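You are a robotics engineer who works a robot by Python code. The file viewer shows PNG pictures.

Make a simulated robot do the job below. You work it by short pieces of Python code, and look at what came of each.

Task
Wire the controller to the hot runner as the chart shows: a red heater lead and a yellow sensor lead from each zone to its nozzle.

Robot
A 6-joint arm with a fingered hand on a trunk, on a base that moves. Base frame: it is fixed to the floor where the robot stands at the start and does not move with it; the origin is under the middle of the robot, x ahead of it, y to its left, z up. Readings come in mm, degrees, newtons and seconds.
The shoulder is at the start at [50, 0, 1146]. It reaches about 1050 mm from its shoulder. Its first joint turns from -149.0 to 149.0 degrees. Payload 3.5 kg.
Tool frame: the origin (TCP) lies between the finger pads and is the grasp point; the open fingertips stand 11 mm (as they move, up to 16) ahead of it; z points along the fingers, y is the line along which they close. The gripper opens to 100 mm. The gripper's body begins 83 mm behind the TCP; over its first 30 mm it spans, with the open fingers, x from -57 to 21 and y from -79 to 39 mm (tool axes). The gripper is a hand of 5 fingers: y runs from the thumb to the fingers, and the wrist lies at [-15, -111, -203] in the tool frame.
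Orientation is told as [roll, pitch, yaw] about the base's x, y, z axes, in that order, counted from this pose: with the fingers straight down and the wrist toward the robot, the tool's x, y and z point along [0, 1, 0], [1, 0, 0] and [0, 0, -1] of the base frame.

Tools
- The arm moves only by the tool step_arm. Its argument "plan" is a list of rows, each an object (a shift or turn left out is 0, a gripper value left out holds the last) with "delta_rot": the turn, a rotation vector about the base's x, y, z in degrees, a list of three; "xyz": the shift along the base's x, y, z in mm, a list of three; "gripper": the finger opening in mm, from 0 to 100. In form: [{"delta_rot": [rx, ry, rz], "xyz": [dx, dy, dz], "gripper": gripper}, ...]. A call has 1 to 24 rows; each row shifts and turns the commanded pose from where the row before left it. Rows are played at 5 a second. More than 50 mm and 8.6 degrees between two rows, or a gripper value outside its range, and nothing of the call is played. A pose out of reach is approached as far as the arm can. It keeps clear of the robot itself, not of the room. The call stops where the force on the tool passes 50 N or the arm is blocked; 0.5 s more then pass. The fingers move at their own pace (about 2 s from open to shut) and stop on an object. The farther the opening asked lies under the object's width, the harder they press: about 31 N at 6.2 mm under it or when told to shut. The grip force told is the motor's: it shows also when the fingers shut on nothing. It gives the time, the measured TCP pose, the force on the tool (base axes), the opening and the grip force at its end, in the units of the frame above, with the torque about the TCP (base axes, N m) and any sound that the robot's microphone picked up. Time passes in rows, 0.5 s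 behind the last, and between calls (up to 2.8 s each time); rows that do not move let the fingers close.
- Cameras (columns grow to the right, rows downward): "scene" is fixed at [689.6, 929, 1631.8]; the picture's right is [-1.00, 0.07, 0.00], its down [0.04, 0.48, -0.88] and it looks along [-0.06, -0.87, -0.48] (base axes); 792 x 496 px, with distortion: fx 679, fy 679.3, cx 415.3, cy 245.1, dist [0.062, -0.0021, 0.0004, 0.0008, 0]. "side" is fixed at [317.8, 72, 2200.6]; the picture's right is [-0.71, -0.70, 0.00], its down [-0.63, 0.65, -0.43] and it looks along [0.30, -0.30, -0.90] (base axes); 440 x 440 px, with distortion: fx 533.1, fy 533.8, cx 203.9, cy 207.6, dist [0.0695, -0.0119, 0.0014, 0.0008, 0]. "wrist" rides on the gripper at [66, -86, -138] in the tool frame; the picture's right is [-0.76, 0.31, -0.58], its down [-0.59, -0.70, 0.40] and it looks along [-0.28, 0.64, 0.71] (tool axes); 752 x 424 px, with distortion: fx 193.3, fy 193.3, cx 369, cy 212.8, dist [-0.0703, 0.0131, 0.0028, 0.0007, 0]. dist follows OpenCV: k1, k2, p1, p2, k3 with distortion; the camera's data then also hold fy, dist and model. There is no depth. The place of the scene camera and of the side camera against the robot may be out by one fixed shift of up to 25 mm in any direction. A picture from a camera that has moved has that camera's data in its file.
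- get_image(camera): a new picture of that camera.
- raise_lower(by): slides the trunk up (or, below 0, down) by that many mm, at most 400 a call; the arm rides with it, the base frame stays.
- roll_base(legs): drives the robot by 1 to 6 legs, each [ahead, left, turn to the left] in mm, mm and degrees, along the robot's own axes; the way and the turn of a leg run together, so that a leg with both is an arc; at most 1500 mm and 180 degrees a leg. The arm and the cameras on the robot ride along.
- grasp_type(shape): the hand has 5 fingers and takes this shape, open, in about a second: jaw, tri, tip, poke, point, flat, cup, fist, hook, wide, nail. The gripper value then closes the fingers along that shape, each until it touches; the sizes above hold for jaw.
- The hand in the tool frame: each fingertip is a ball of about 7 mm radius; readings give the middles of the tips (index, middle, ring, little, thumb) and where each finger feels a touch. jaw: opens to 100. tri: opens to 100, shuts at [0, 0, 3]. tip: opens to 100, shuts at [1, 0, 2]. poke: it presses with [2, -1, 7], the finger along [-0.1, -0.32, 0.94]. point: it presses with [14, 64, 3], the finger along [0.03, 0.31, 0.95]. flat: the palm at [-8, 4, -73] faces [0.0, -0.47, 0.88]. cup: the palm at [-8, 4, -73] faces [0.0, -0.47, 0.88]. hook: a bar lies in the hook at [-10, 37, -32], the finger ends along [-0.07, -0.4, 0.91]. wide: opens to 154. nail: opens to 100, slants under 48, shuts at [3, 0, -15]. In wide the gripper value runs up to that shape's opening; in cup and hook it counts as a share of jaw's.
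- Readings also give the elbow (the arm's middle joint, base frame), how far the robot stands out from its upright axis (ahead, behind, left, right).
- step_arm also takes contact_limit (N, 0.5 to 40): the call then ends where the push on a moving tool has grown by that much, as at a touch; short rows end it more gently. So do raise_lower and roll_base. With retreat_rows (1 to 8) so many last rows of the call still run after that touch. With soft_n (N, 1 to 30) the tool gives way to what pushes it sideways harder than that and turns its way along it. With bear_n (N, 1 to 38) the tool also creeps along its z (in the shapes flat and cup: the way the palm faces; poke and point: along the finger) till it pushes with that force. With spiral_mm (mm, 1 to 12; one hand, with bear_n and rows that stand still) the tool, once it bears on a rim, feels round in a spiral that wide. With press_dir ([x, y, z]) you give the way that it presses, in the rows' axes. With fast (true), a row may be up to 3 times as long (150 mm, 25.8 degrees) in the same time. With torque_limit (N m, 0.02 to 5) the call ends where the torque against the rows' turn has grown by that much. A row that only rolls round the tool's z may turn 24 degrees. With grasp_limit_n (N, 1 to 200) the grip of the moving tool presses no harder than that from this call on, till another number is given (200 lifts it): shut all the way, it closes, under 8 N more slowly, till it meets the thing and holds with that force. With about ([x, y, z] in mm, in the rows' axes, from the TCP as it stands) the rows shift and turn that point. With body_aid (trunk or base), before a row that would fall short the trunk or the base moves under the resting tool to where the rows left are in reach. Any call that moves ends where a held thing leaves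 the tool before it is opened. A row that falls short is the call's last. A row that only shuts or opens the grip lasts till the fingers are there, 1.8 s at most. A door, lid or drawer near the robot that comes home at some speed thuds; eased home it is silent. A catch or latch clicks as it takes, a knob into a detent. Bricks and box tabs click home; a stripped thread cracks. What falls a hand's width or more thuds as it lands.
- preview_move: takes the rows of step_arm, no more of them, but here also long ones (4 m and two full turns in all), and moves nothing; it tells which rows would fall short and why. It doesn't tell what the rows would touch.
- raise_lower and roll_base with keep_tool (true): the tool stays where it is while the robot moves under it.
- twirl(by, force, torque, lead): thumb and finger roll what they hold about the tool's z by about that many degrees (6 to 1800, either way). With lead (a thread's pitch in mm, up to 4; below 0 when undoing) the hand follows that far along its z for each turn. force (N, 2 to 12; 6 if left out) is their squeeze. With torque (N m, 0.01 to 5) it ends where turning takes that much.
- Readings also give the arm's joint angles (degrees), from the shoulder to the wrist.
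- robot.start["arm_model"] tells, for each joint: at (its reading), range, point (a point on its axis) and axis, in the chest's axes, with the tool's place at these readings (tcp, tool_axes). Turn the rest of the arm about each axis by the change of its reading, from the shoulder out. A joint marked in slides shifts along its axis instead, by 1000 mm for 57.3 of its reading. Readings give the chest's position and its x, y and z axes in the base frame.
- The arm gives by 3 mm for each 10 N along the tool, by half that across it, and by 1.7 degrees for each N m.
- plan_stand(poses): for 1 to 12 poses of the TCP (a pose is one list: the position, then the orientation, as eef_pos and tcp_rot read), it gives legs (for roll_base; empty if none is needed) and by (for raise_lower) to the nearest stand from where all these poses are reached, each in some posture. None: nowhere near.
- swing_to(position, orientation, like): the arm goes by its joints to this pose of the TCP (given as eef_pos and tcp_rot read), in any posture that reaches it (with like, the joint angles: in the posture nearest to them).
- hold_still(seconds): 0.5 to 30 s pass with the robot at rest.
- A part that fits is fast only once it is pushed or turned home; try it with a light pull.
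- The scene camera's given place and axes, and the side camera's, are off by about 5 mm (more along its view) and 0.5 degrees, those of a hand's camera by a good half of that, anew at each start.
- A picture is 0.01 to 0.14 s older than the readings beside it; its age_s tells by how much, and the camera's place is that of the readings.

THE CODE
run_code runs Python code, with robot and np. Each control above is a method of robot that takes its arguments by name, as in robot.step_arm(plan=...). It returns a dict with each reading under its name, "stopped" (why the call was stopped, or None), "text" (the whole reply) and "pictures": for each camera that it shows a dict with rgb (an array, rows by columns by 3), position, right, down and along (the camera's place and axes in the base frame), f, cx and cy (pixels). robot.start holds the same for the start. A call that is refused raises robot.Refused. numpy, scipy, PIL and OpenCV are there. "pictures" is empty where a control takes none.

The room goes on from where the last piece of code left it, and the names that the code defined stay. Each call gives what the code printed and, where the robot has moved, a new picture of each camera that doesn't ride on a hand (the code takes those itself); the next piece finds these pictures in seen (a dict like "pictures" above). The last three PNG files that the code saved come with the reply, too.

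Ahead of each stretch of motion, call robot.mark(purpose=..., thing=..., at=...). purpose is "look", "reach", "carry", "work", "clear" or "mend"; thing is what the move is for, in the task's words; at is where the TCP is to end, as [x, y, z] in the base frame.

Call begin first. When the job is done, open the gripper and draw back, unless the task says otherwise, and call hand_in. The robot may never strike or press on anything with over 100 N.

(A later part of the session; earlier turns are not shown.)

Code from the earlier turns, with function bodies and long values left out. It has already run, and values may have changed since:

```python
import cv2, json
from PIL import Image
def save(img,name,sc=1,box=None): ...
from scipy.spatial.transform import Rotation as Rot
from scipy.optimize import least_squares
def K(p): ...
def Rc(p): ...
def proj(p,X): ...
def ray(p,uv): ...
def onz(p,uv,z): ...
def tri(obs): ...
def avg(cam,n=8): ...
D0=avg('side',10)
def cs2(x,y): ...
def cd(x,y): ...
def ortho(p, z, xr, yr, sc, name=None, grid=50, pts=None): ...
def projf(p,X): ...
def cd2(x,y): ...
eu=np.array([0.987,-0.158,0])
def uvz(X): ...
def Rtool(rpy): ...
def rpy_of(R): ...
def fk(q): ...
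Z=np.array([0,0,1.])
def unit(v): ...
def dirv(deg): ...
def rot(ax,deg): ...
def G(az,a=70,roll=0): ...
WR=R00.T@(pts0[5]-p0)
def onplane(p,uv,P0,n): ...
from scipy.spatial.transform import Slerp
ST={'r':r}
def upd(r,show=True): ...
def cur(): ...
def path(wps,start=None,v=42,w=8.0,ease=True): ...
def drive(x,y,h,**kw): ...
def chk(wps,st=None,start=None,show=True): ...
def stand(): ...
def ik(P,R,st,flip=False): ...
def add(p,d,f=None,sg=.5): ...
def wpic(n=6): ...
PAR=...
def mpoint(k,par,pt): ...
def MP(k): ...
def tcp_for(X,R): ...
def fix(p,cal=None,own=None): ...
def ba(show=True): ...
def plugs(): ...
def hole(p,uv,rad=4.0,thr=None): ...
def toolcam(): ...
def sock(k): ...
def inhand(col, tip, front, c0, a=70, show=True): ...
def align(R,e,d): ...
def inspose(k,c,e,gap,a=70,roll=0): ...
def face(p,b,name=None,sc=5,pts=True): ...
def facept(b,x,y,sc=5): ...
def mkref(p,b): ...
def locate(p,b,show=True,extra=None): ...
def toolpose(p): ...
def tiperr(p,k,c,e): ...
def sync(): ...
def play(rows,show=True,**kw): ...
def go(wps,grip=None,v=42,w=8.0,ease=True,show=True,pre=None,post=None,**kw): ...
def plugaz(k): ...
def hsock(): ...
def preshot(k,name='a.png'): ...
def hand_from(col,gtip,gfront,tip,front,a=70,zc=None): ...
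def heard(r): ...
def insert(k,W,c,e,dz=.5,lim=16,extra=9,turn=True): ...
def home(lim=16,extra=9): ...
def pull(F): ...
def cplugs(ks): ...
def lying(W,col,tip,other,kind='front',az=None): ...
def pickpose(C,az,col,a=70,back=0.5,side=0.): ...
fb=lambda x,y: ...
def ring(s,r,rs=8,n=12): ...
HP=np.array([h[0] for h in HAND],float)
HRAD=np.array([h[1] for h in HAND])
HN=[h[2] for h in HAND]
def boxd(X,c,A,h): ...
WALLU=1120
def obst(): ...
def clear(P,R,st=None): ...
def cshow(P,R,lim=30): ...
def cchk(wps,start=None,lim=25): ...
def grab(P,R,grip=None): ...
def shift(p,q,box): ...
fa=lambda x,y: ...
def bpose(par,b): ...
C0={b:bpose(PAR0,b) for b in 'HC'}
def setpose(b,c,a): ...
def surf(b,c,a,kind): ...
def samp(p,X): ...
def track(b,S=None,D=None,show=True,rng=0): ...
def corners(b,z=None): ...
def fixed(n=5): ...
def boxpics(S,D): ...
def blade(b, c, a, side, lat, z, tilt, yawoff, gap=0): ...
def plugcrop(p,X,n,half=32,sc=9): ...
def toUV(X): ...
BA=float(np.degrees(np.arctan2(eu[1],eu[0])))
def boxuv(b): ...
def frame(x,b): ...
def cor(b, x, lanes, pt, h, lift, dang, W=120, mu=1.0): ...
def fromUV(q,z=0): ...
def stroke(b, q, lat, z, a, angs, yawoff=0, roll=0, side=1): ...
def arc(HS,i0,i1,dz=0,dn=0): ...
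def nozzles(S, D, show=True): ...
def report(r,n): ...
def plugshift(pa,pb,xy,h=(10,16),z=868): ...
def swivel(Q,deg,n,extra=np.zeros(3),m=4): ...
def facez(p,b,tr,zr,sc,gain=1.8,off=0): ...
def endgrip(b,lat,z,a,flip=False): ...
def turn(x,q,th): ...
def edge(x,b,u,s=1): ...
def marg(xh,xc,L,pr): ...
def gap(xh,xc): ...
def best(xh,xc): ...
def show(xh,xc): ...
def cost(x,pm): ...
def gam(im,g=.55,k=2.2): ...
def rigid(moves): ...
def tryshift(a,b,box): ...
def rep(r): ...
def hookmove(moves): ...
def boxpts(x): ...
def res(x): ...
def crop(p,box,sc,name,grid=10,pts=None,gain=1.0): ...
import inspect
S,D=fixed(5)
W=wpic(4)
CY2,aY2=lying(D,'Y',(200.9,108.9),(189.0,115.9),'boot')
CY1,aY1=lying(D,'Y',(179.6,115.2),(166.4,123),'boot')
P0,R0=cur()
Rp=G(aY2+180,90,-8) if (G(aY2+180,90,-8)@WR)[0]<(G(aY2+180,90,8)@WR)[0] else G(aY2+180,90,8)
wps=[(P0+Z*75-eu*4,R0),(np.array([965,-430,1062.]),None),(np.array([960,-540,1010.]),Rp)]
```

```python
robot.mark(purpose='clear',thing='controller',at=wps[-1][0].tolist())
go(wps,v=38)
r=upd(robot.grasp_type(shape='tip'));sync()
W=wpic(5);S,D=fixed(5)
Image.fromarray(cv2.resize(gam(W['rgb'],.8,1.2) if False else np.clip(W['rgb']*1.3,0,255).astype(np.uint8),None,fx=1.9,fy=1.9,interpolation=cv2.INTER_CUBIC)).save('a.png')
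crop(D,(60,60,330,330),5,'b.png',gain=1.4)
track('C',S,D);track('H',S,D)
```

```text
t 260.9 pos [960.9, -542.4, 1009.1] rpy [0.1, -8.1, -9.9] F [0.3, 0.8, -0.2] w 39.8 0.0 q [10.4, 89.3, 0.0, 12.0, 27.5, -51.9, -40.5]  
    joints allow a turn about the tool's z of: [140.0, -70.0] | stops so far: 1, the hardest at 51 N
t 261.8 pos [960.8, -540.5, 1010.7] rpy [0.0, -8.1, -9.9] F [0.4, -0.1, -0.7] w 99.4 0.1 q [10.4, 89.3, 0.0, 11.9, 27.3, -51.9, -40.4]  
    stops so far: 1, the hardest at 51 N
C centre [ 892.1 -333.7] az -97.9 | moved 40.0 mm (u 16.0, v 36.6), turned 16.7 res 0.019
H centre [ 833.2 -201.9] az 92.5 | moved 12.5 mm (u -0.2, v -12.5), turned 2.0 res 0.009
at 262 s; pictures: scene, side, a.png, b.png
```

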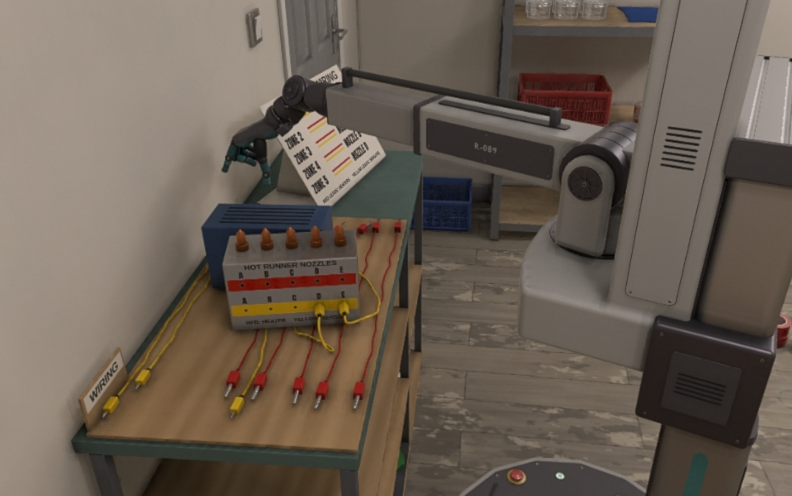

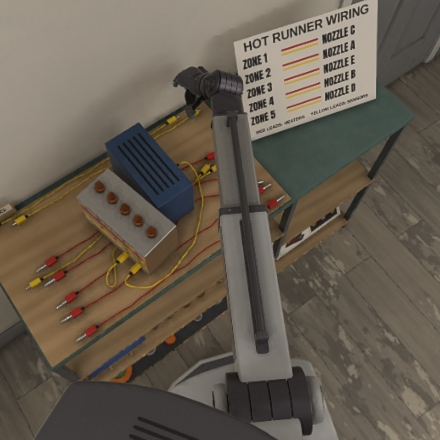

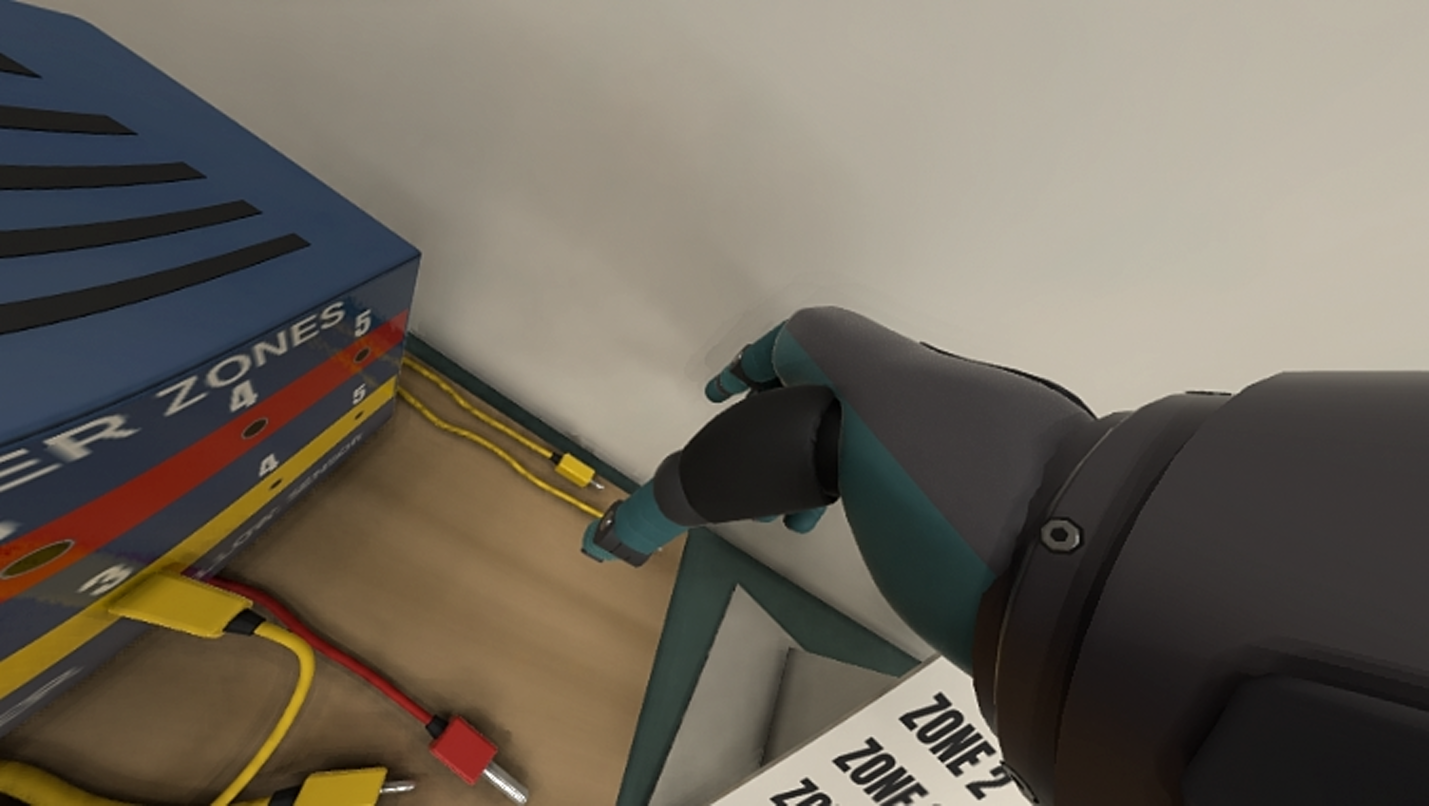

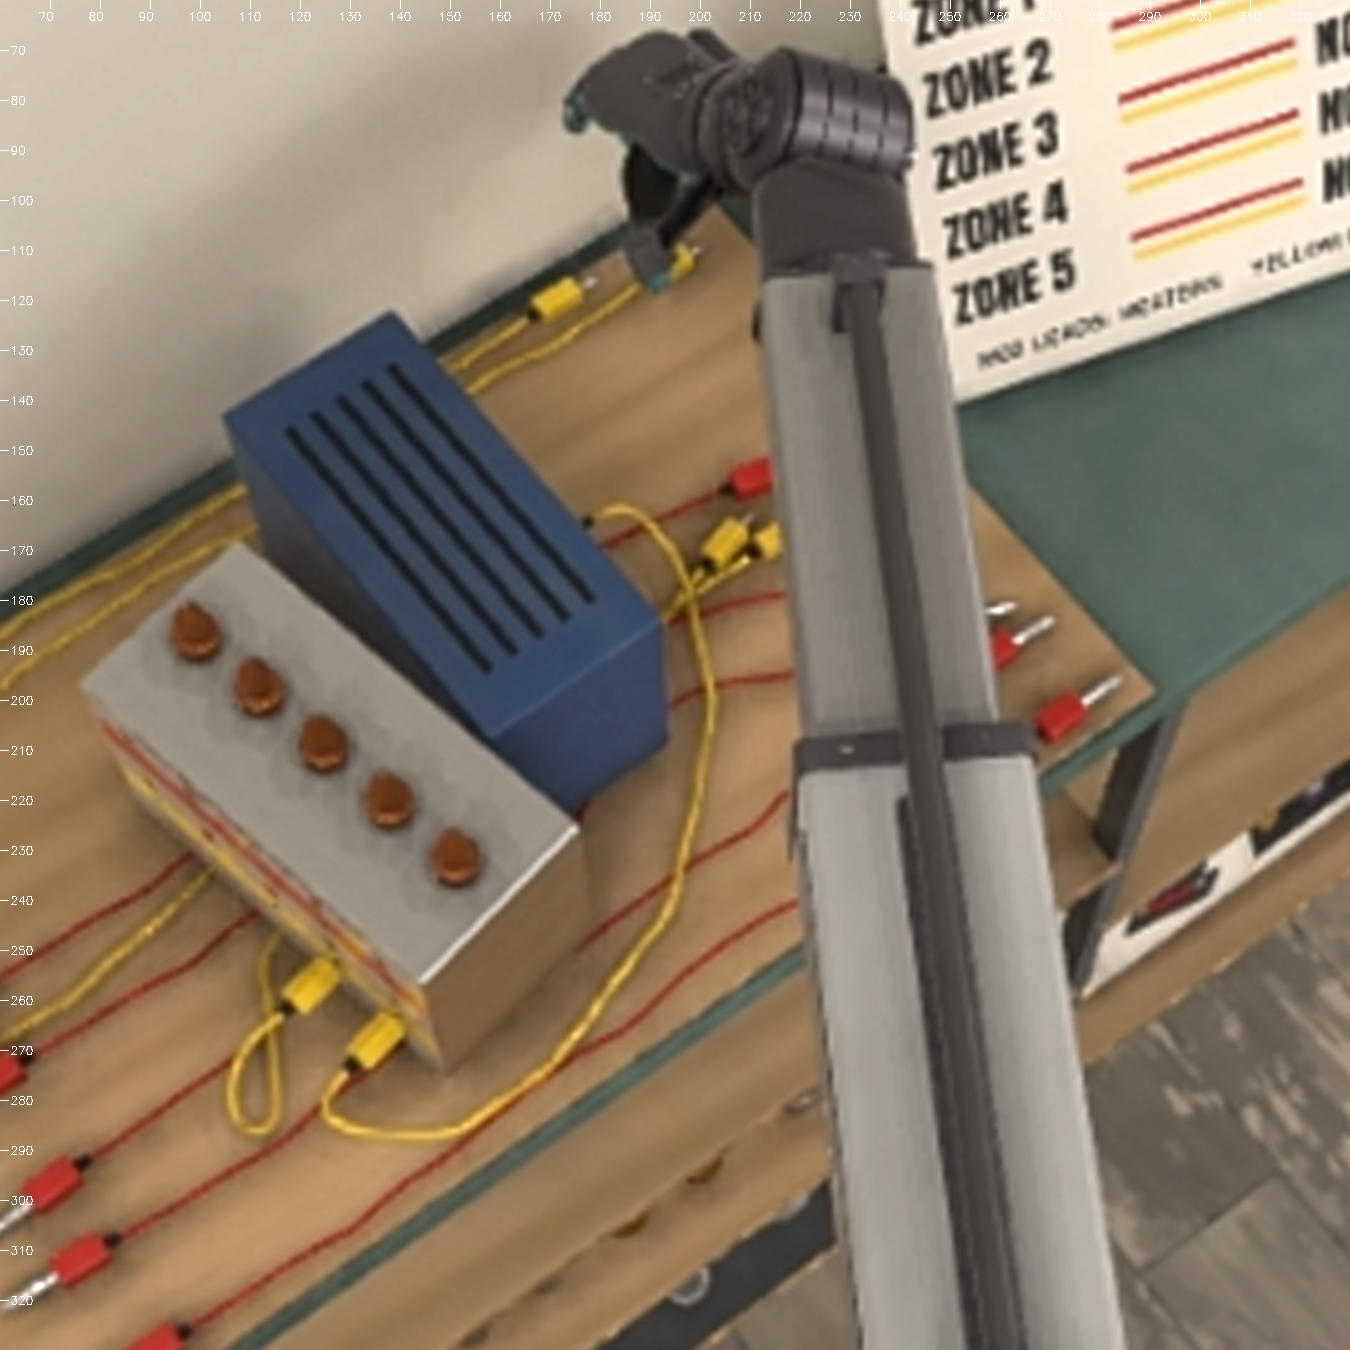

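```python
WA=W
pts=[MP('C_%s%d'%(c,i)) for c in 'RY' for i in range(5)]
crop(W,(0,120,240,424),4,'a.png',gain=1.6,pts=proj(fix(W),np.vstack([pts,corners('C')])))
crop(W,(40,280,170,360),10,'b.png',gain=1.6)
crop(W,(200,160,400,310),7,'c.png',gain=1.6)
```

```text
at 262 s; pictures: a.png, b.png, c.png
```

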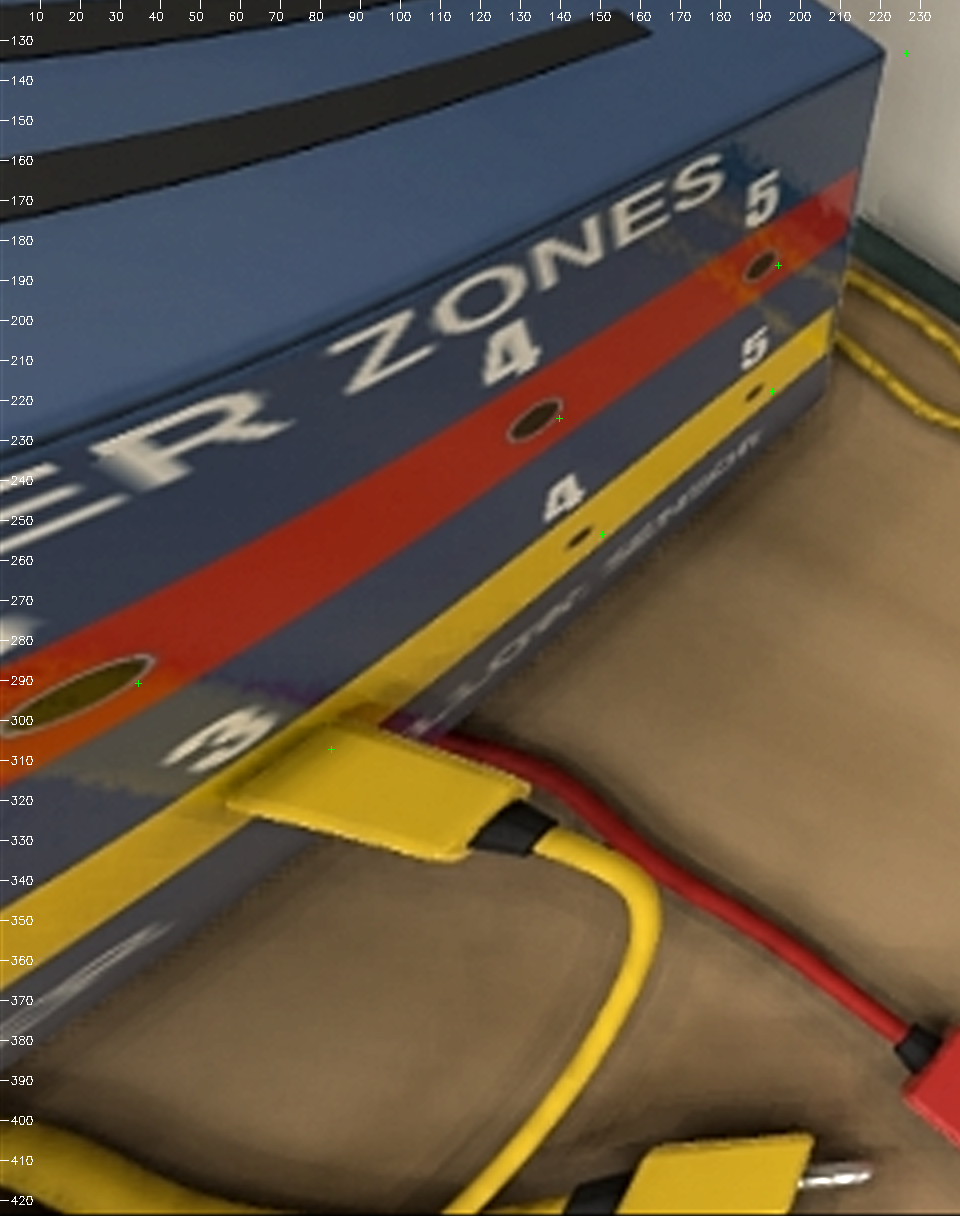

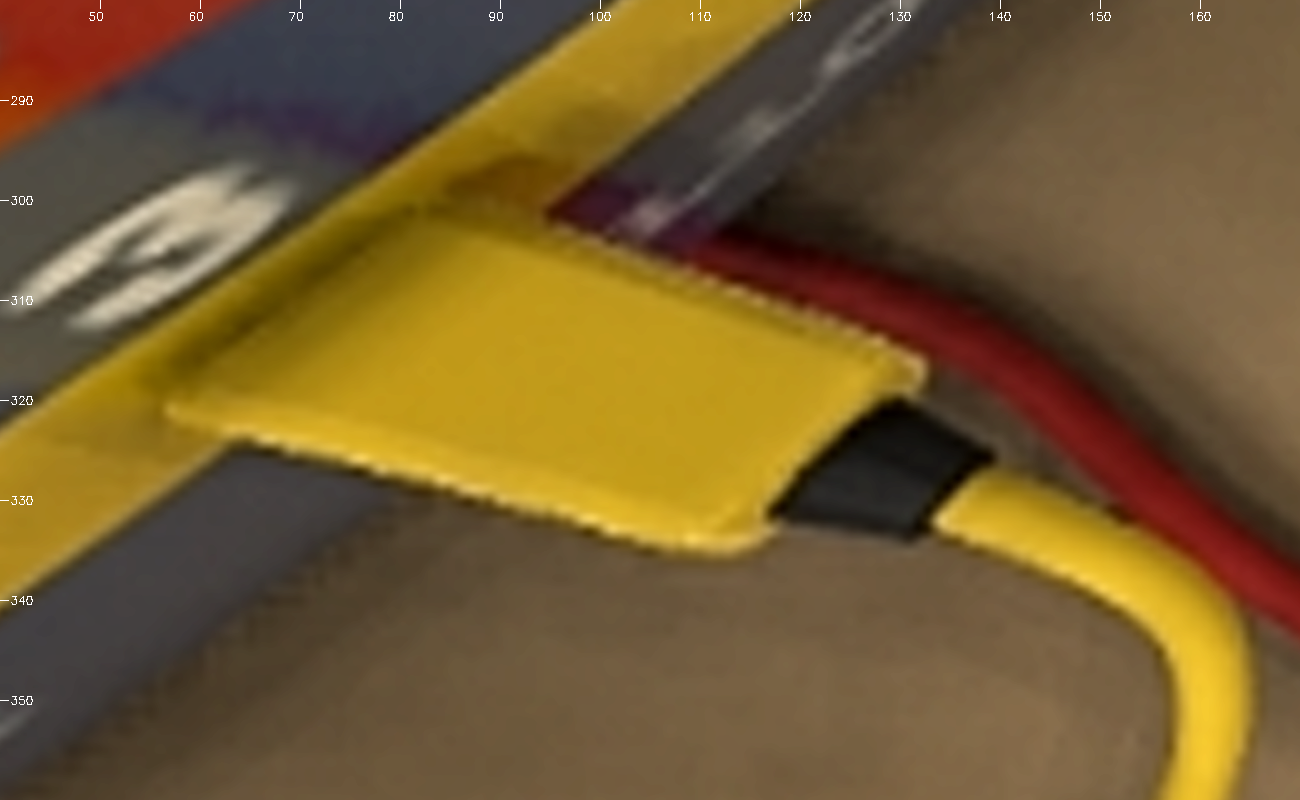

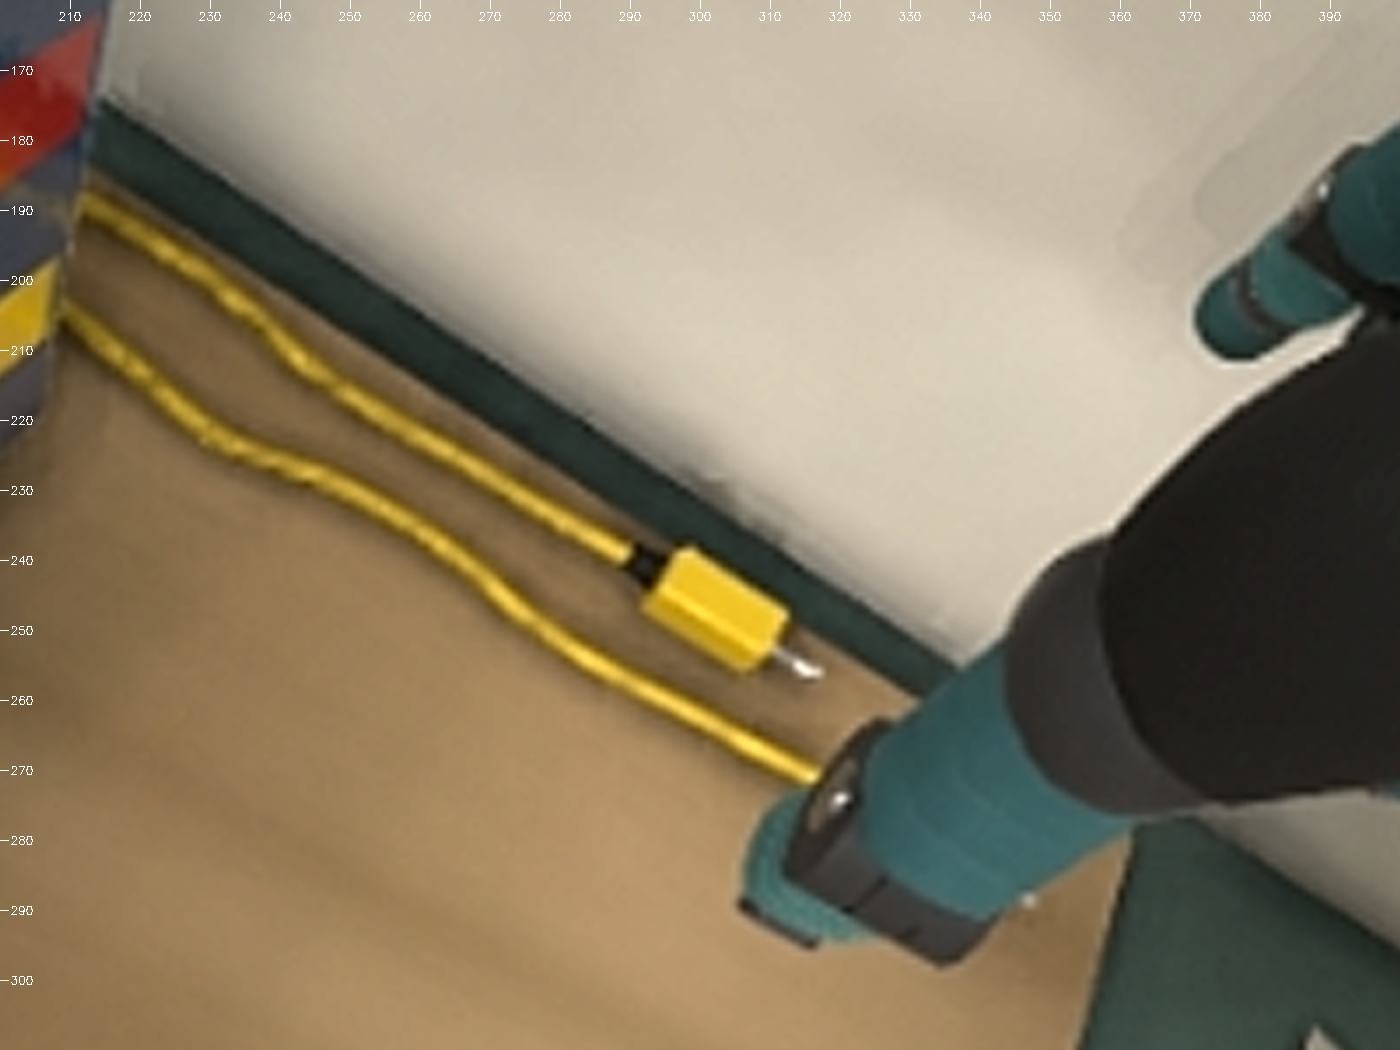

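```python
obs={'C_R2':(19.7,294),'C_R3':(133.8,225),'C_R4':(190.2,186.6),'C_Y3':(144.8,254.3),'C_Y4':(188.6,218.2)}
q=fix(WA,own=np.zeros(6));c_,a_=bpose(PAR,'C')
def model(x):
    n=dirv(a_+x[2]);t=np.cross(Z,n);f=c_+np.r_[x[:2],0]+n*54.25
    return {k:f+t*(int(k[3])-2)*PAR['Cs']+Z*(PAR['Cz'+k[2]]+x[3]+np.radians(x[4])*(int(k[3])-2)*PAR['Cs']) for k in obs}
def res(x):
    m=model(x);return np.r_[np.concatenate([(proj(q,m[k])[0]-obs[k])/.5 for k in obs]),x[0]/4,x[1]/4,x[2]/1,x[3]/1,x[4]/.7]
so=least_squares(res,np.zeros(5));print(np.round(so.x,2).tolist(),np.round(so.fun,1))
cn=c_+np.r_[so.x[:2],0];print('moved',np.linalg.norm(cn-C0['C'][0]),C0['C'])
z=PAR['zb']+PAR['hY']
print('Y1',lying(WA,'Y',(317.3,256.3),(290.3,239.5),'boot'));print(toUV(lying(WA,'Y',(317.3,256.3),(290.3,239.5),'boot')[0]))
print('Y2 tip',onz(q,[(347.5,288.8)],z),CY2+dirv(aY2)*28)
print('bench edge',[toUV(p) for p in onz(q,[(215,173.5),(280,218),(337,255)],856)],'board edge',[toUV(p) for p in onz(q,[(213,184),(270,222.5),(331,259.5)],859.8)])
print('R1',lying(WA,'R',(276.5,421.5),(226,380),'boot'))
print('R1 exit',onz(q,[(111,305),(140,317)],862.5))
```

```text
[-1.96, 2.28, 0.24, -0.42, -0.26] [-0.1 -0.1 -0.9  0.3 -0.7 -0.3  1.5 -0.   1.  -0.1 -0.5  0.6  0.2 -0.4 -0.4]
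moved 40.92018823572765 (array([ 870.5, -367.3,    0. ]), np.float64(-114.55846383388872))
plug [1017.9 -524.6  867.5] az -98.7 len 48.6
Y1 (array([1017.9, -524.6,  867.5]), -98.73703560414249)
plug [1017.9 -524.6  867.5] az -98.7 len 48.6
[1087.6 -356.9]
Y2 tip [[ 982.3 -616.7  867.5]] [ 984.8 -620.5  867.5]
bench edge [array([1117.9, -192.7]), array([1116.5, -305.9]), array([1117. , -419.5])] board edge [array([1099.1, -205.1]), array([1097.7, -298.8]), array([1100.7, -411.4])]
plug [ 846.9 -518.7  868.5] az -113.6 len 65.5
R1 (array([ 846.9, -518.7,  868.5]), -113.59084616127444)
R1 exit [[ 892.6 -385.8  862.5]
 [ 888.5 -409.2  862.5]]
at 262 s; pictures: none, as the robot has not moved
```

```python
setpose('C',cn,a_+so.x[2]);WALLU=1117
locate(WA,'C')
def mc(P,R,skip=('board',)):
    c=clear(P,R);k=min((k for k in c if k not in skip),key=lambda k:c[k][0]);return round(c[k][0]),k,c[k][1]
def okik(P,R,st=None):
    q=ik(P,R,st or stand());return 487<q[2]<805 and abs(q[4])<112 and abs(q[5])<168
out=[]
for x in range(900,980,10):
  for y in range(-560,-460,10):
    for paz in range(100,171,10):
      P=np.array([x,y,874.])
      best=None
      for a1,r1 in ((90,0),(80,0),(80,8),(90,8)):
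        R1=G(paz-180,a1,r1)
        if not okik(P,R1): continue
        m=mc(P,R1)
        if best is None or m[0]>best[0][0]+3: best=(m,a1,r1)
      R2=G(paz,70)
      if best is None or not okik(P,R2): continue
      m2=mc(P,R2);out.append((min(best[0][0],m2[0]),x,y,paz,best,m2))
out.sort(key=lambda o:-o[0])
for o in out[:25]: print(o)
```

```text
own [-0.87, 0.42, 1.29, -0.43, -0.27, 0.02] corr 0.87
(36, 900, -520, 100, ((36, 'wall', 'j6'), 80, 8), (43, 'chart', 'wrist'))
(34, 900, -530, 100, ((34, 'wall', 'j6'), 80, 8), (34, 'chart', 'wrist'))
(33, 900, -500, 110, ((33, 'wall', 'cam'), 90, 8), (46, 'chart', 'j6'))
(32, 900, -510, 110, ((32, 'wall', 'cam'), 90, 8), (39, 'chart', 'wrist'))
(29, 900, -520, 110, ((36, 'C', 'wrist'), 80, 8), (29, 'chart', 'wrist'))
(28, 900, -510, 100, ((28, 'C_Y2', 'kn'), 80, 8), (52, 'chart', 'wrist'))
(28, 900, -500, 100, ((28, 'wall', 'j6'), 90, 8), (60, 'chart', 'wrist'))
(27, 910, -520, 110, ((34, 'wall', 'cam'), 80, 8), (27, 'chart', 'wrist'))
(26, 910, -520, 100, ((26, 'wall', 'j6'), 80, 8), (40, 'chart', 'wrist'))
(26, 910, -510, 100, ((26, 'C_Y2', 'kn'), 80, 8), (49, 'chart', 'wrist'))
(25, 900, -540, 100, ((33, 'wall', 'j6'), 80, 8), (25, 'chart', 'wrist'))
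(25, 900, -500, 120, ((31, 'wall', 'cam'), 90, 8), (25, 'chart', 'j6'))
(25, 900, -490, 110, ((25, 'C_Y2', 'curl'), 90, 8), (52, 'chart', 'j6'))
(25, 900, -490, 120, ((25, 'C_Y2', 'curl'), 90, 8), (32, 'chart', 'j6'))
(25, 910, -530, 100, ((25, 'wall', 'j6'), 80, 8), (31, 'chart', 'wrist'))
(25, 910, -510, 110, ((25, 'C', 'wrist'), 80, 8), (33, 'chart', 'j6'))
(25, 910, -490, 110, ((25, 'wall', 'cam'), 90, 8), (47, 'chart', 'j6'))
(24, 910, -500, 110, ((24, 'wall', 'cam'), 90, 8), (40, 'chart', 'j6'))
(24, 920, -510, 110, ((24, 'C', 'wrist'), 80, 8), (27, 'chart', 'j6'))
(23, 910, -540, 100, ((23, 'wall', 'j6'), 80, 8), (23, 'chart', 'wrist'))
(22, 910, -490, 120, ((22, 'wall', 'cam'), 90, 8), (27, 'chart', 'j6'))
(21, 900, -530, 110, ((43, 'wall', 'cam'), 80, 8), (21, 'chart', 'wrist'))
(21, 920, -520, 110, ((25, 'wall', 'cam'), 80, 8), (21, 'chart', 'j6'))
(20, 900, -490, 100, ((20, 'C_Y2', 'pip'), 90, 8), (65, 'C_Y2', 'thumb'))
(20, 910, -500, 120, ((21, 'wall', 'cam'), 90, 8), (20, 'chart', 'j6'))
at 262 s; pictures: none, as the robot has not moved
```

```python
for paz in (-110,-100,-90,-80,-70,-60,-50):
  for (x,y) in ((900,-520),(900,-550),(900,-580),(920,-520),(920,-550),(940,-530)):
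      P=np.array([x,y,874.]);R1=G(paz+180,90,-8);R2=G(paz,70)
      print(paz,x,y,okik(P,R1),mc(P,R1),okik(P,R2),mc(P,R2),ik(P,R2,stand()).round())
print([ (j['range']) for j in robot.start['arm_model']['joints']] if 'joints' in robot.start['arm_model'] else robot.start['arm_model'])
```

```text
-110 900 -520 True (21, 'C', 'cam') False (-27, 'wall', 'j6') [  -2.   80.  847.  -23. -115.  175.]
-110 900 -550 True (51, 'C', 'cam') False (-32, 'wall', 'j6') [  -0.   80.  861.  -24. -114.  174.]
-110 900 -580 True (35, 'chart', 'palm') False (-37, 'wall', 'j6') [   1.   81.  876.  -25. -114.  172.]
-110 920 -520 True (18, 'C', 'cam') False (-47, 'wall', 'j6') [  -3.   80.  864.  -23. -115.  176.]
-110 920 -550 True (48, 'C', 'cam') False (-52, 'wall', 'j6') [  -1.   81.  878.  -24. -115.  174.]
-110 940 -530 True (26, 'C', 'cam') False (-68, 'wall', 'j6') [  -3.   81.  886.  -23. -116.  176.]
-100 900 -520 True (39, 'C', 'cam') False (-15, 'wall', 'j6') [  -3.   80.  829.  -28. -111.  167.]
-100 900 -550 True (61, 'chart', 'palm') False (-19, 'wall', 'j6') [  -1.   80.  842.  -29. -110.  165.]
-100 900 -580 True (32, 'chart', 'palm') False (-24, 'wall', 'j6') [   0.   80.  857.  -30. -110.  163.]
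-100 920 -520 True (36, 'C', 'cam') False (-34, 'wall', 'j6') [  -4.   80.  846.  -28. -112.  167.]
-100 920 -550 True (66, 'C', 'cam') False (-39, 'wall', 'j6') [  -2.   80.  860.  -29. -111.  166.]
-100 940 -530 True (43, 'C', 'cam') False (-56, 'wall', 'j6') [  -4.   80.  868.  -28. -112.  167.]
-90 900 -520 True (59, 'C', 'cam') False (1, 'wall', 'j6') [  -4.   80.  808.  -32. -106.  159.]
-90 900 -550 True (59, 'chart', 'palm') False (-4, 'wall', 'j6') [  -2.   80.  822.  -33. -106.  157.]
-90 900 -580 True (32, 'chart', 'palm') False (-8, 'wall', 'j6') [  -0.   80.  836.  -34. -105.  155.]
-90 920 -520 True (56, 'C', 'cam') False (-19, 'wall', 'j6') [  -5.   80.  826.  -32. -107.  159.]
-90 920 -550 True (62, 'chart', 'heel') False (-23, 'wall', 'j6') [  -3.   80.  839.  -33. -106.  158.]
-90 940 -530 True (64, 'C', 'cam') False (-40, 'wall', 'j6') [  -5.   80.  848.  -32. -107.  159.]
-80 900 -520 True (77, 'C_Y2', 'kn') True (4, 'C', 'wrist') [  -5.   79.  786.  -36. -101.  151.]
-80 900 -550 True (53, 'chart', 'heel') True (15, 'wall', 'j6') [  -3.   80.  799.  -36. -100.  149.]
-80 900 -580 True (24, 'chart', 'heel') False (11, 'wall', 'j6') [ -1.  80. 813. -37. -99. 148.]
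-80 920 -520 True (78, 'C', 'cam') True (0, 'wall', 'j6') [  -5.   80.  804.  -35. -102.  152.]
-80 920 -550 True (55, 'chart', 'heel') False (-4, 'wall', 'j6') [  -3.   80.  817.  -36. -101.  150.]
-80 940 -530 True (64, 'wall', 'pip') False (-21, 'wall', 'j6') [  -5.   80.  826.  -35. -102.  151.]
-70 900 -520 True (73, 'C_Y2', 'kn') True (-4, 'C', 'wrist') [ -5.  79. 763. -38. -95. 144.]
-70 900 -550 True (46, 'chart', 'heel') True (14, 'C', 'j6') [ -3.  79. 776. -39. -94. 142.]
-70 900 -580 True (17, 'chart', 'heel') True (25, 'C', 'boom') [ -1.  80. 790. -39. -93. 140.]
-70 920 -520 True (73, 'chart', 'wrist') True (-5, 'C', 'wrist') [ -6.  79. 781. -38. -96. 144.]
-70 920 -550 True (44, 'chart', 'wrist') True (12, 'C', 'j6') [ -4.  80. 793. -39. -95. 142.]
-70 940 -530 True (58, 'wall', 'pip') True (-3, 'wall', 'cam') [ -6.  80. 803. -38. -96. 144.]
-60 900 -520 True (64, 'chart', 'wrist') True (-7, 'C', 'wrist') [ -5.  79. 739. -41. -89. 137.]
-60 900 -550 True (36, 'chart', 'wrist') True (9, 'C', 'j6') [ -3.  79. 752. -41. -87. 135.]
-60 900 -580 True (11, 'chart', 'wrist') True (24, 'C', 'boom') [ -1.  79. 766. -41. -86. 133.]
-60 920 -520 True (58, 'chart', 'wrist') True (-7, 'C', 'wrist') [ -6.  79. 757. -40. -89. 137.]
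-60 920 -550 True (31, 'chart', 'wrist') True (8, 'C', 'j6') [ -4.  79. 770. -41. -88. 135.]
-60 940 -530 True (45, 'chart', 'wrist') True (-5, 'C', 'wrist') [ -6.  79. 779. -40. -89. 137.]
-50 900 -520 True (49, 'chart', 'wrist') True (-7, 'C', 'wrist') [ -5.  78. 716. -42. -82. 129.]
-50 900 -550 True (24, 'chart', 'wrist') True (8, 'C', 'j6') [ -3.  79. 729. -42. -80. 127.]
-50 900 -580 True (-2, 'chart', 'wrist') True (24, 'C', 'boom') [ -1.  79. 743. -42. -79. 126.]
-50 920 -520 True (44, 'chart', 'wrist') True (-7, 'C', 'wrist') [ -6.  79. 733. -42. -82. 129.]
-50 920 -550 True (16, 'chart', 'wrist') True (7, 'C', 'j6') [ -4.  79. 746. -42. -81. 128.]
-50 940 -530 True (25, 'chart', 'j6') True (-6, 'C', 'wrist') [ -6.  79. 755. -42. -83. 129.]
{'at': [-61.56, 117.21, 0.0, 14.34, -32.14, -96.3, 51.92], 'range': [[-147.0, 147.0], [38.0, 138.0], [0.0, 0.0], [0.0, 19.0], [-164.0, 164.0], [-115.0, 115.0], [-172.0, 172.0]], 'point': [[51.1, -2.0, -129.8], [51.3, -2.2, 0.2], [204.0, 279.0, 165.2], [318.5, 490.1, 289.1], [318.5, 490.1, 289.1], [361.0, 568.2, 334.9], [400.0, 568.4, 283.0]], 'axis': [[-0.0011, 0.0019, -1.0], [0.8793, -0.4762, -0.0019], [0.0, 0.0, 0.0], [0.424, 0.7811, 0.4583], [0.424, 0.7811, 0.4583], [0.6293, -0.6181, 0.4712], [0.6008, 0.0023, -0.7994]], 'slides': [False, False, False, True, False, False, False], 'tcp': [471.9, 583.8, 131.9], 'tool_axes': [[-0.0001, 1.0, 0.0029], [1.0, 0.0001, -0.0012], [-0.0012, 0.0029, -1.0]]}
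at 262 s; pictures: none, as the robot has not moved
```

```python
for (x,y) in ((905,-505),(915,-500),(915,-515),(925,-505)):
  P=np.array([x,y,874.])
  print((x,y),'lay',[(paz,r1,okik(P,G(paz-180,a1,r1)),mc(P,G(paz-180,a1,r1))) for paz in (100,110) for a1,r1 in ((90,0),(85,5))])
  print('    2nd',[(paz,okik(P,G(paz,80)),mc(P,G(paz,80))) for paz in (100,120,130,140,150)])
near={'Y4':((830,-483),-85,'Y'),'Y3':((813,-504),-101,'Y'),'R1':((847,-519),-113.6,'R'),'R2':((770,-517),-115,'R'),'R3':((704,-530),-120,'R'),'R4':((673,-530),-102,'R'),'R5':((618,-526),-100,'R')}
for k,(c,az,col) in near.items():
    print(k)
    for a in (70,80,85):
        P,R=pickpose(np.r_[c,868],az,col,a,back=4);print('   ',a,okik(P,R),mc(P,R),ik(P,R,stand()).round())
```

```text
(905, -505) lay [(100, 0, np.False_, (-5, 'wall', 'j6')), (100, 5, np.True_, (18, 'wall', 'j6')), (110, 0, np.False_, (5, 'wall', 'j6')), (110, 5, np.True_, (27, 'wall', 'cam'))]
    2nd [(100, np.True_, (77, 'C_Y2', 'thumb')), (120, np.True_, (54, 'chart', 'j6')), (130, np.True_, (36, 'chart', 'j6')), (140, np.True_, (22, 'chart', 'j6')), (150, np.False_, (13, 'chart', 'j6'))]
(915, -500) lay [(100, 0, np.False_, (-14, 'wall', 'j6')), (100, 5, np.True_, (9, 'wall', 'j6')), (110, 0, np.False_, (-4, 'wall', 'j6')), (110, 5, np.True_, (18, 'wall', 'cam'))]
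    2nd [(100, np.True_, (71, 'C_Y2', 'thumb')), (120, np.True_, (53, 'chart', 'j6')), (130, np.True_, (36, 'chart', 'j6')), (140, np.True_, (23, 'chart', 'j6')), (150, np.False_, (17, 'chart', 'j6'))]
(915, -515) lay [(100, 0, np.False_, (-16, 'wall', 'j6')), (100, 5, np.False_, (6, 'wall', 'j6')), (110, 0, np.False_, (-6, 'wall', 'j6')), (110, 5, np.True_, (16, 'wall', 'cam'))]
    2nd [(100, np.True_, (70, 'chart', 'wrist')), (120, np.True_, (41, 'chart', 'j6')), (130, np.True_, (24, 'chart', 'j6')), (140, np.False_, (10, 'chart', 'j6')), (150, np.False_, (2, 'chart', 'j6'))]
(925, -505) lay [(100, 0, np.False_, (-25, 'wall', 'j6')), (100, 5, np.False_, (-2, 'wall', 'j6')), (110, 0, np.False_, (-14, 'wall', 'j6')), (110, 5, np.True_, (8, 'wall', 'cam'))]
    2nd [(100, np.True_, (72, 'wall', 'kn')), (120, np.True_, (44, 'chart', 'j6')), (130, np.True_, (28, 'chart', 'j6')), (140, np.False_, (16, 'chart', 'j6')), (150, np.False_, (12, 'chart', 'j6'))]
Y4
    70 True (-14, 'C', 'wrist') [  -5.   78.  717.  -34. -103.  156.]
    80 True (8, 'C', 'wrist') [  -3.   80.  732.  -27. -107.  149.]
    85 True (20, 'C', 'wrist') [  -2.   80.  741.  -24. -109.  146.]
Y3
    70 True (19, 'C', 'j6') [  -1.   79.  746.  -28. -110.  167.]
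    80 True (37, 'C', 'boom') [   1.   80.  755.  -21. -112.  161.]
    85 False (45, 'C_Y2', 'curl') [   2.   80.  760.  -18. -113.  158.]
R1
    70 False (13, 'C_Y2', 'kn') [  -0.   80.  806.  -22. -115.  177.]
    80 False (27, 'C_Y2', 'kn') [   2.   81.  808.  -15. -116.  172.]
    85 False (33, 'wall', 'j6') [   3.   81.  810.  -11. -117.  170.]
R2
    70 False (34, 'C', 'boom') [   3.   79.  743.  -23. -114.  176.]
    80 False (52, 'C', 'boom') [   5.   80.  746.  -16. -115.  171.]
    85 False (61, 'C', 'boom') [   7.   80.  748.  -12. -116.  168.]
R3
    70 False (49, 'C', 'boom') [   7.   78.  706.  -22. -113.  177.]
    80 False (75, 'C', 'boom') [  10.   79.  709.  -15. -114.  171.]
    85 False (87, 'C', 'boom') [  12.   80.  711.  -12. -115.  168.]
R4
    70 True (48, 'C', 'boom') [   7.   77.  646.  -31. -105.  161.]
    80 True (71, 'C', 'boom') [  10.   78.  658.  -25. -108.  154.]
    85 True (80, 'C', 'boom') [  11.   79.  666.  -22. -109.  151.]
R5
    70 True (56, 'C', 'j6') [  10.   76.  597.  -33. -101.  158.]
    80 True (89, 'C', 'boom') [  12.   78.  612.  -27. -105.  150.]
    85 True (104, 'C', 'boom') [  14.   78.  620.  -24. -107.  147.]
at 262 s; pictures: none, as the robot has not moved
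```

```python
print(ST['r']['trunk travel left (down, up)'])
C=np.array([987.4,-589.2,867.5]);az=-100
Rp=G(az+180,90,-6);Pp=C.copy();Pp[2]=873.6;Pp-=Rp[:,1]*0
wps=[(np.array([975,-575,950.]),Rp),(Pp+Z*33,Rp)]
cchk(wps,lim=40)
robot.mark(purpose='reach',thing='yellow sensor lead, controller end',at=Pp.tolist())
go(wps,grip=25,v=19)
W=wpic(5);print(ST['r']['fingertips'])
crop(W,(250,160,450,320),7,'a.png',gain=1.5,pts=proj(fix(W),[C,C+dirv(az)*28,C-dirv(az)*22.5]))
Image.fromarray(cv2.resize(np.clip(W['rgb']*1.3,0,255).astype(np.uint8),None,fx=1.9,fy=1.9,interpolation=cv2.INTER_CUBIC)).save('b.png')
```

```text
[-699.0, 11.0]
rows 4 ok min [ 10.1  81.9 687.5  27.1 -51.7 -44.9] max [ 11.4  89.4 752.8  29.1 -47.1 -40.1]
clearance {'wall': (13, 'pip', 4)}
t 263.9 pos [989.1, -590.5, 906.0] rpy [0.0, -6.1, -9.7] F [0.4, 0.2, -0.5] w 26.7 0.0 q [11.7, 81.8, 0.0, 15.8, 29.5, -47.5, -45.5]  
    joints allow a turn about the tool's z of: [100.0, -30.0] | stops so far: 1, the hardest at 51 N
[[0.3, 17.2, 2.3], [-9.6, -11.9, -33.1], [-23.4, -15.7, -40.2], [-32.6, -16.0, -47.9], [-0.7, -21.5, 3.0]]
at 264 s; pictures: scene, side, a.png, b.png
```

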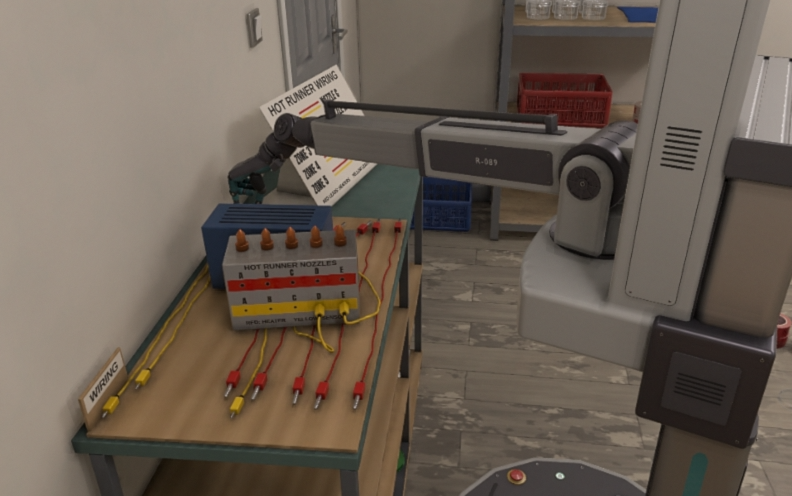

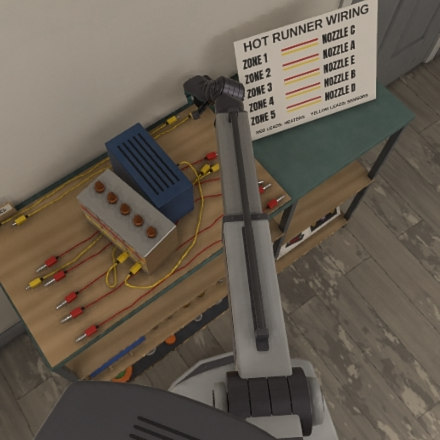

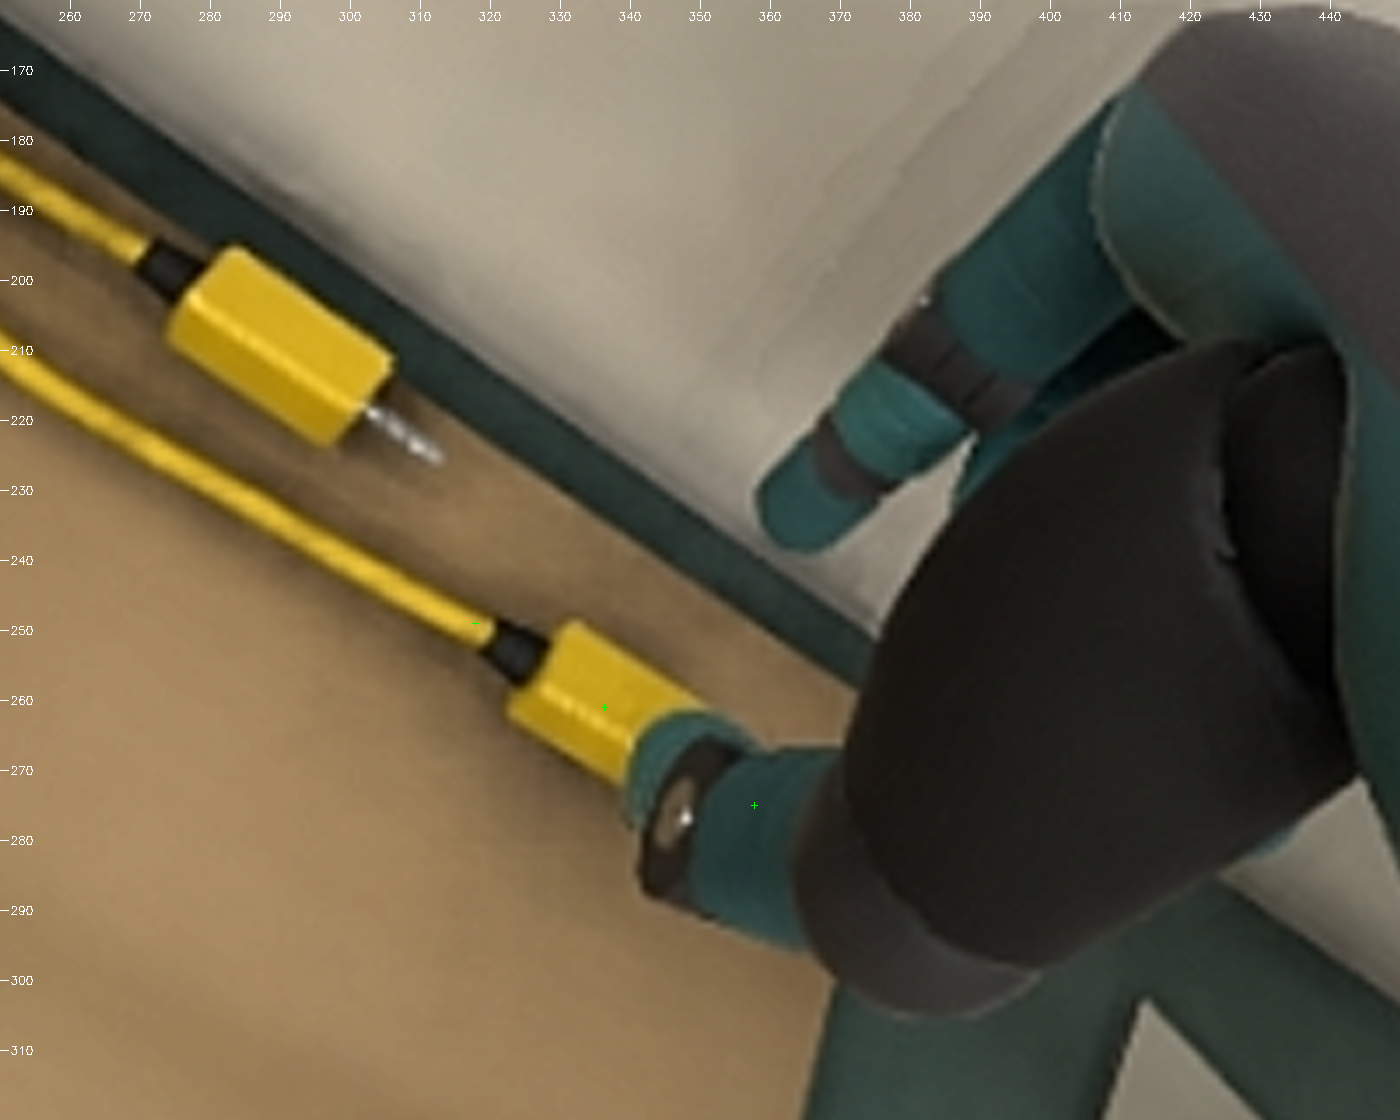

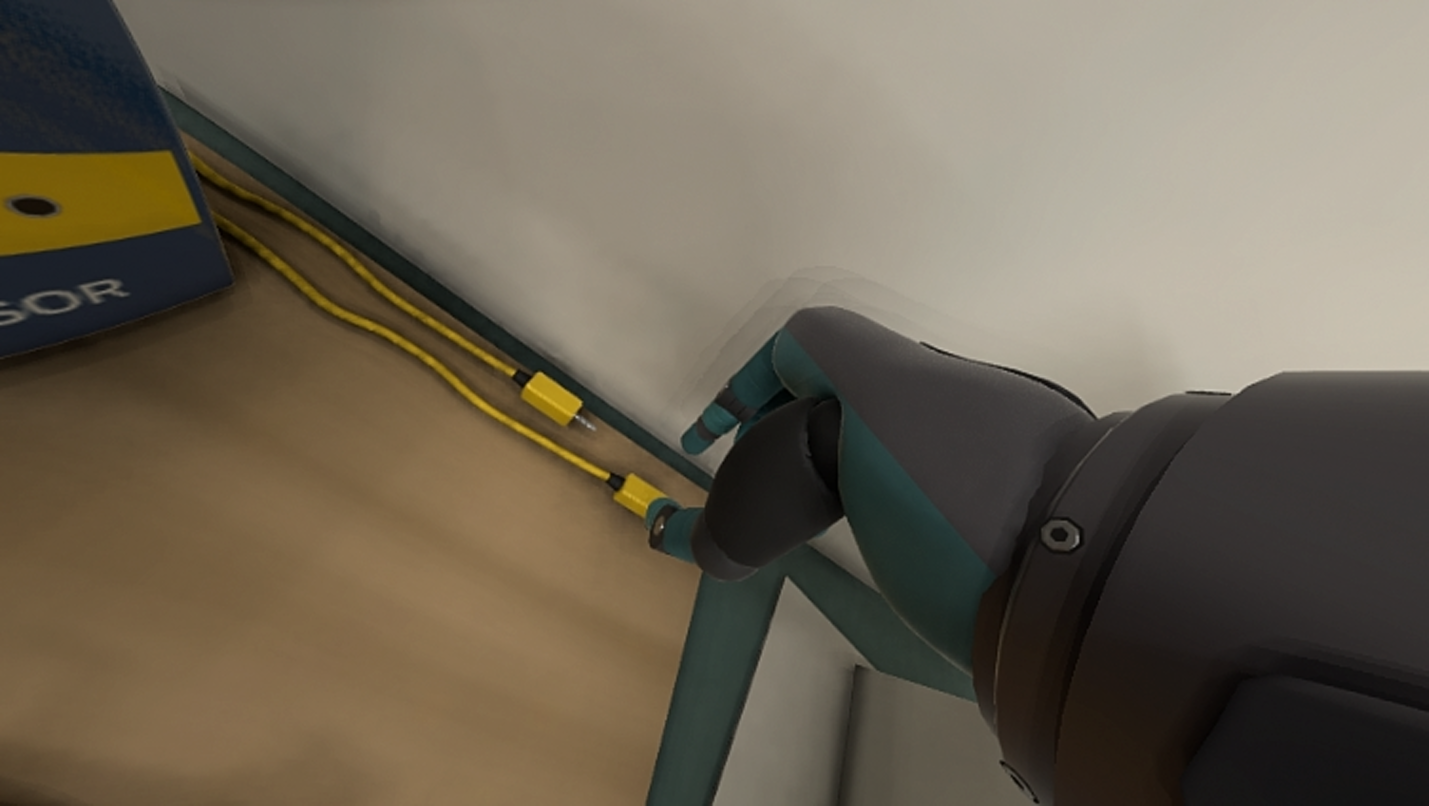

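```python
WB=W
CY1,aY1=lying(W,'Y',(313,225.7),(270.3,195.8),'c');print(onz(fix(W),[(313,225.7),(270.3,195.8),(319.5,250.5)],867.5))
b=onz(fix(W),[(319.5,250.5)],867.5)[0];C=b+dirv(-100)*22.5;print(C)
print('wall',[toUV(p) for p in onz(fix(W),[(250,163.5),(320,213),(375,251)],856)])
Pp=C+eu*.8;Pp[2]=873.6
lay=np.array([908,-497,874.2])
arc=[(Pp+np.array([-3,0,16]),G(74,90,-5)),(np.array([965,-583,897.]),G(35,90,0)),(np.array([937,-565,900.]),G(-10,88,3)),(np.array([916,-530,893.]),G(-52,87,5)),(lay+np.array([0,-2,7]),G(-72,87,5))]
cchk(arc+[(lay,None)],start=(Pp,Rp),lim=40)
W=grab(Pp,Rp);print(ST['r']['fingertips'])
crop(W,(280,190,420,300),9,'a.png',gain=1.5)
```

```text
plug [1019.8 -516.1  867.5] az -100.0 len 50.1
[[1013.  -554.5  867.5]
 [1021.7 -505.2  867.5]
 [ 990.5 -569.1  867.5]]
[ 986.6 -591.3  867.5]
wall [array([1115.4, -297.4]), array([1115.6, -387.9]), array([1116.3, -473.2])]
rows 21 ok min [  -2.8   79.4  728.9  -33.8 -102.3  -46.7] max [ 11.5  82.7 787.3  30.3 -41.6 135. ]
clearance {'wall': (7, 'cam', 16), 'board': (15, 'thumb', 0), 'C': (27, 'wrist', 21), 'C_Y2': (29, 'pip', 21)}
t 266.8 pos [988.2, -591.3, 874.1] rpy [0.0, -6.1, -9.7] F [0.9, 0.3, -0.6] w 8.2 31.1 q [11.8, 79.4, 0.0, 16.1, 30.7, -45.4, -47.2]  
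    mean force: [-0.08, -0.04, 0.0] | touch: [[1.3, 10.5, 2.2], -, -, -, [0.0, -2.7, 2.2]] | joints allow a turn about the tool's z of: [100.0, -30.0] | stops so far: 1, the hardest at 51 N
[[1.1, 13.7, 2.5], [-9.0, -13.1, -36.3], [-23.4, -18.0, -46.6], [-31.6, -16.7, -55.1], [-0.2, -7.5, 1.2]]
at 267 s; pictures: scene, side, a.png
```

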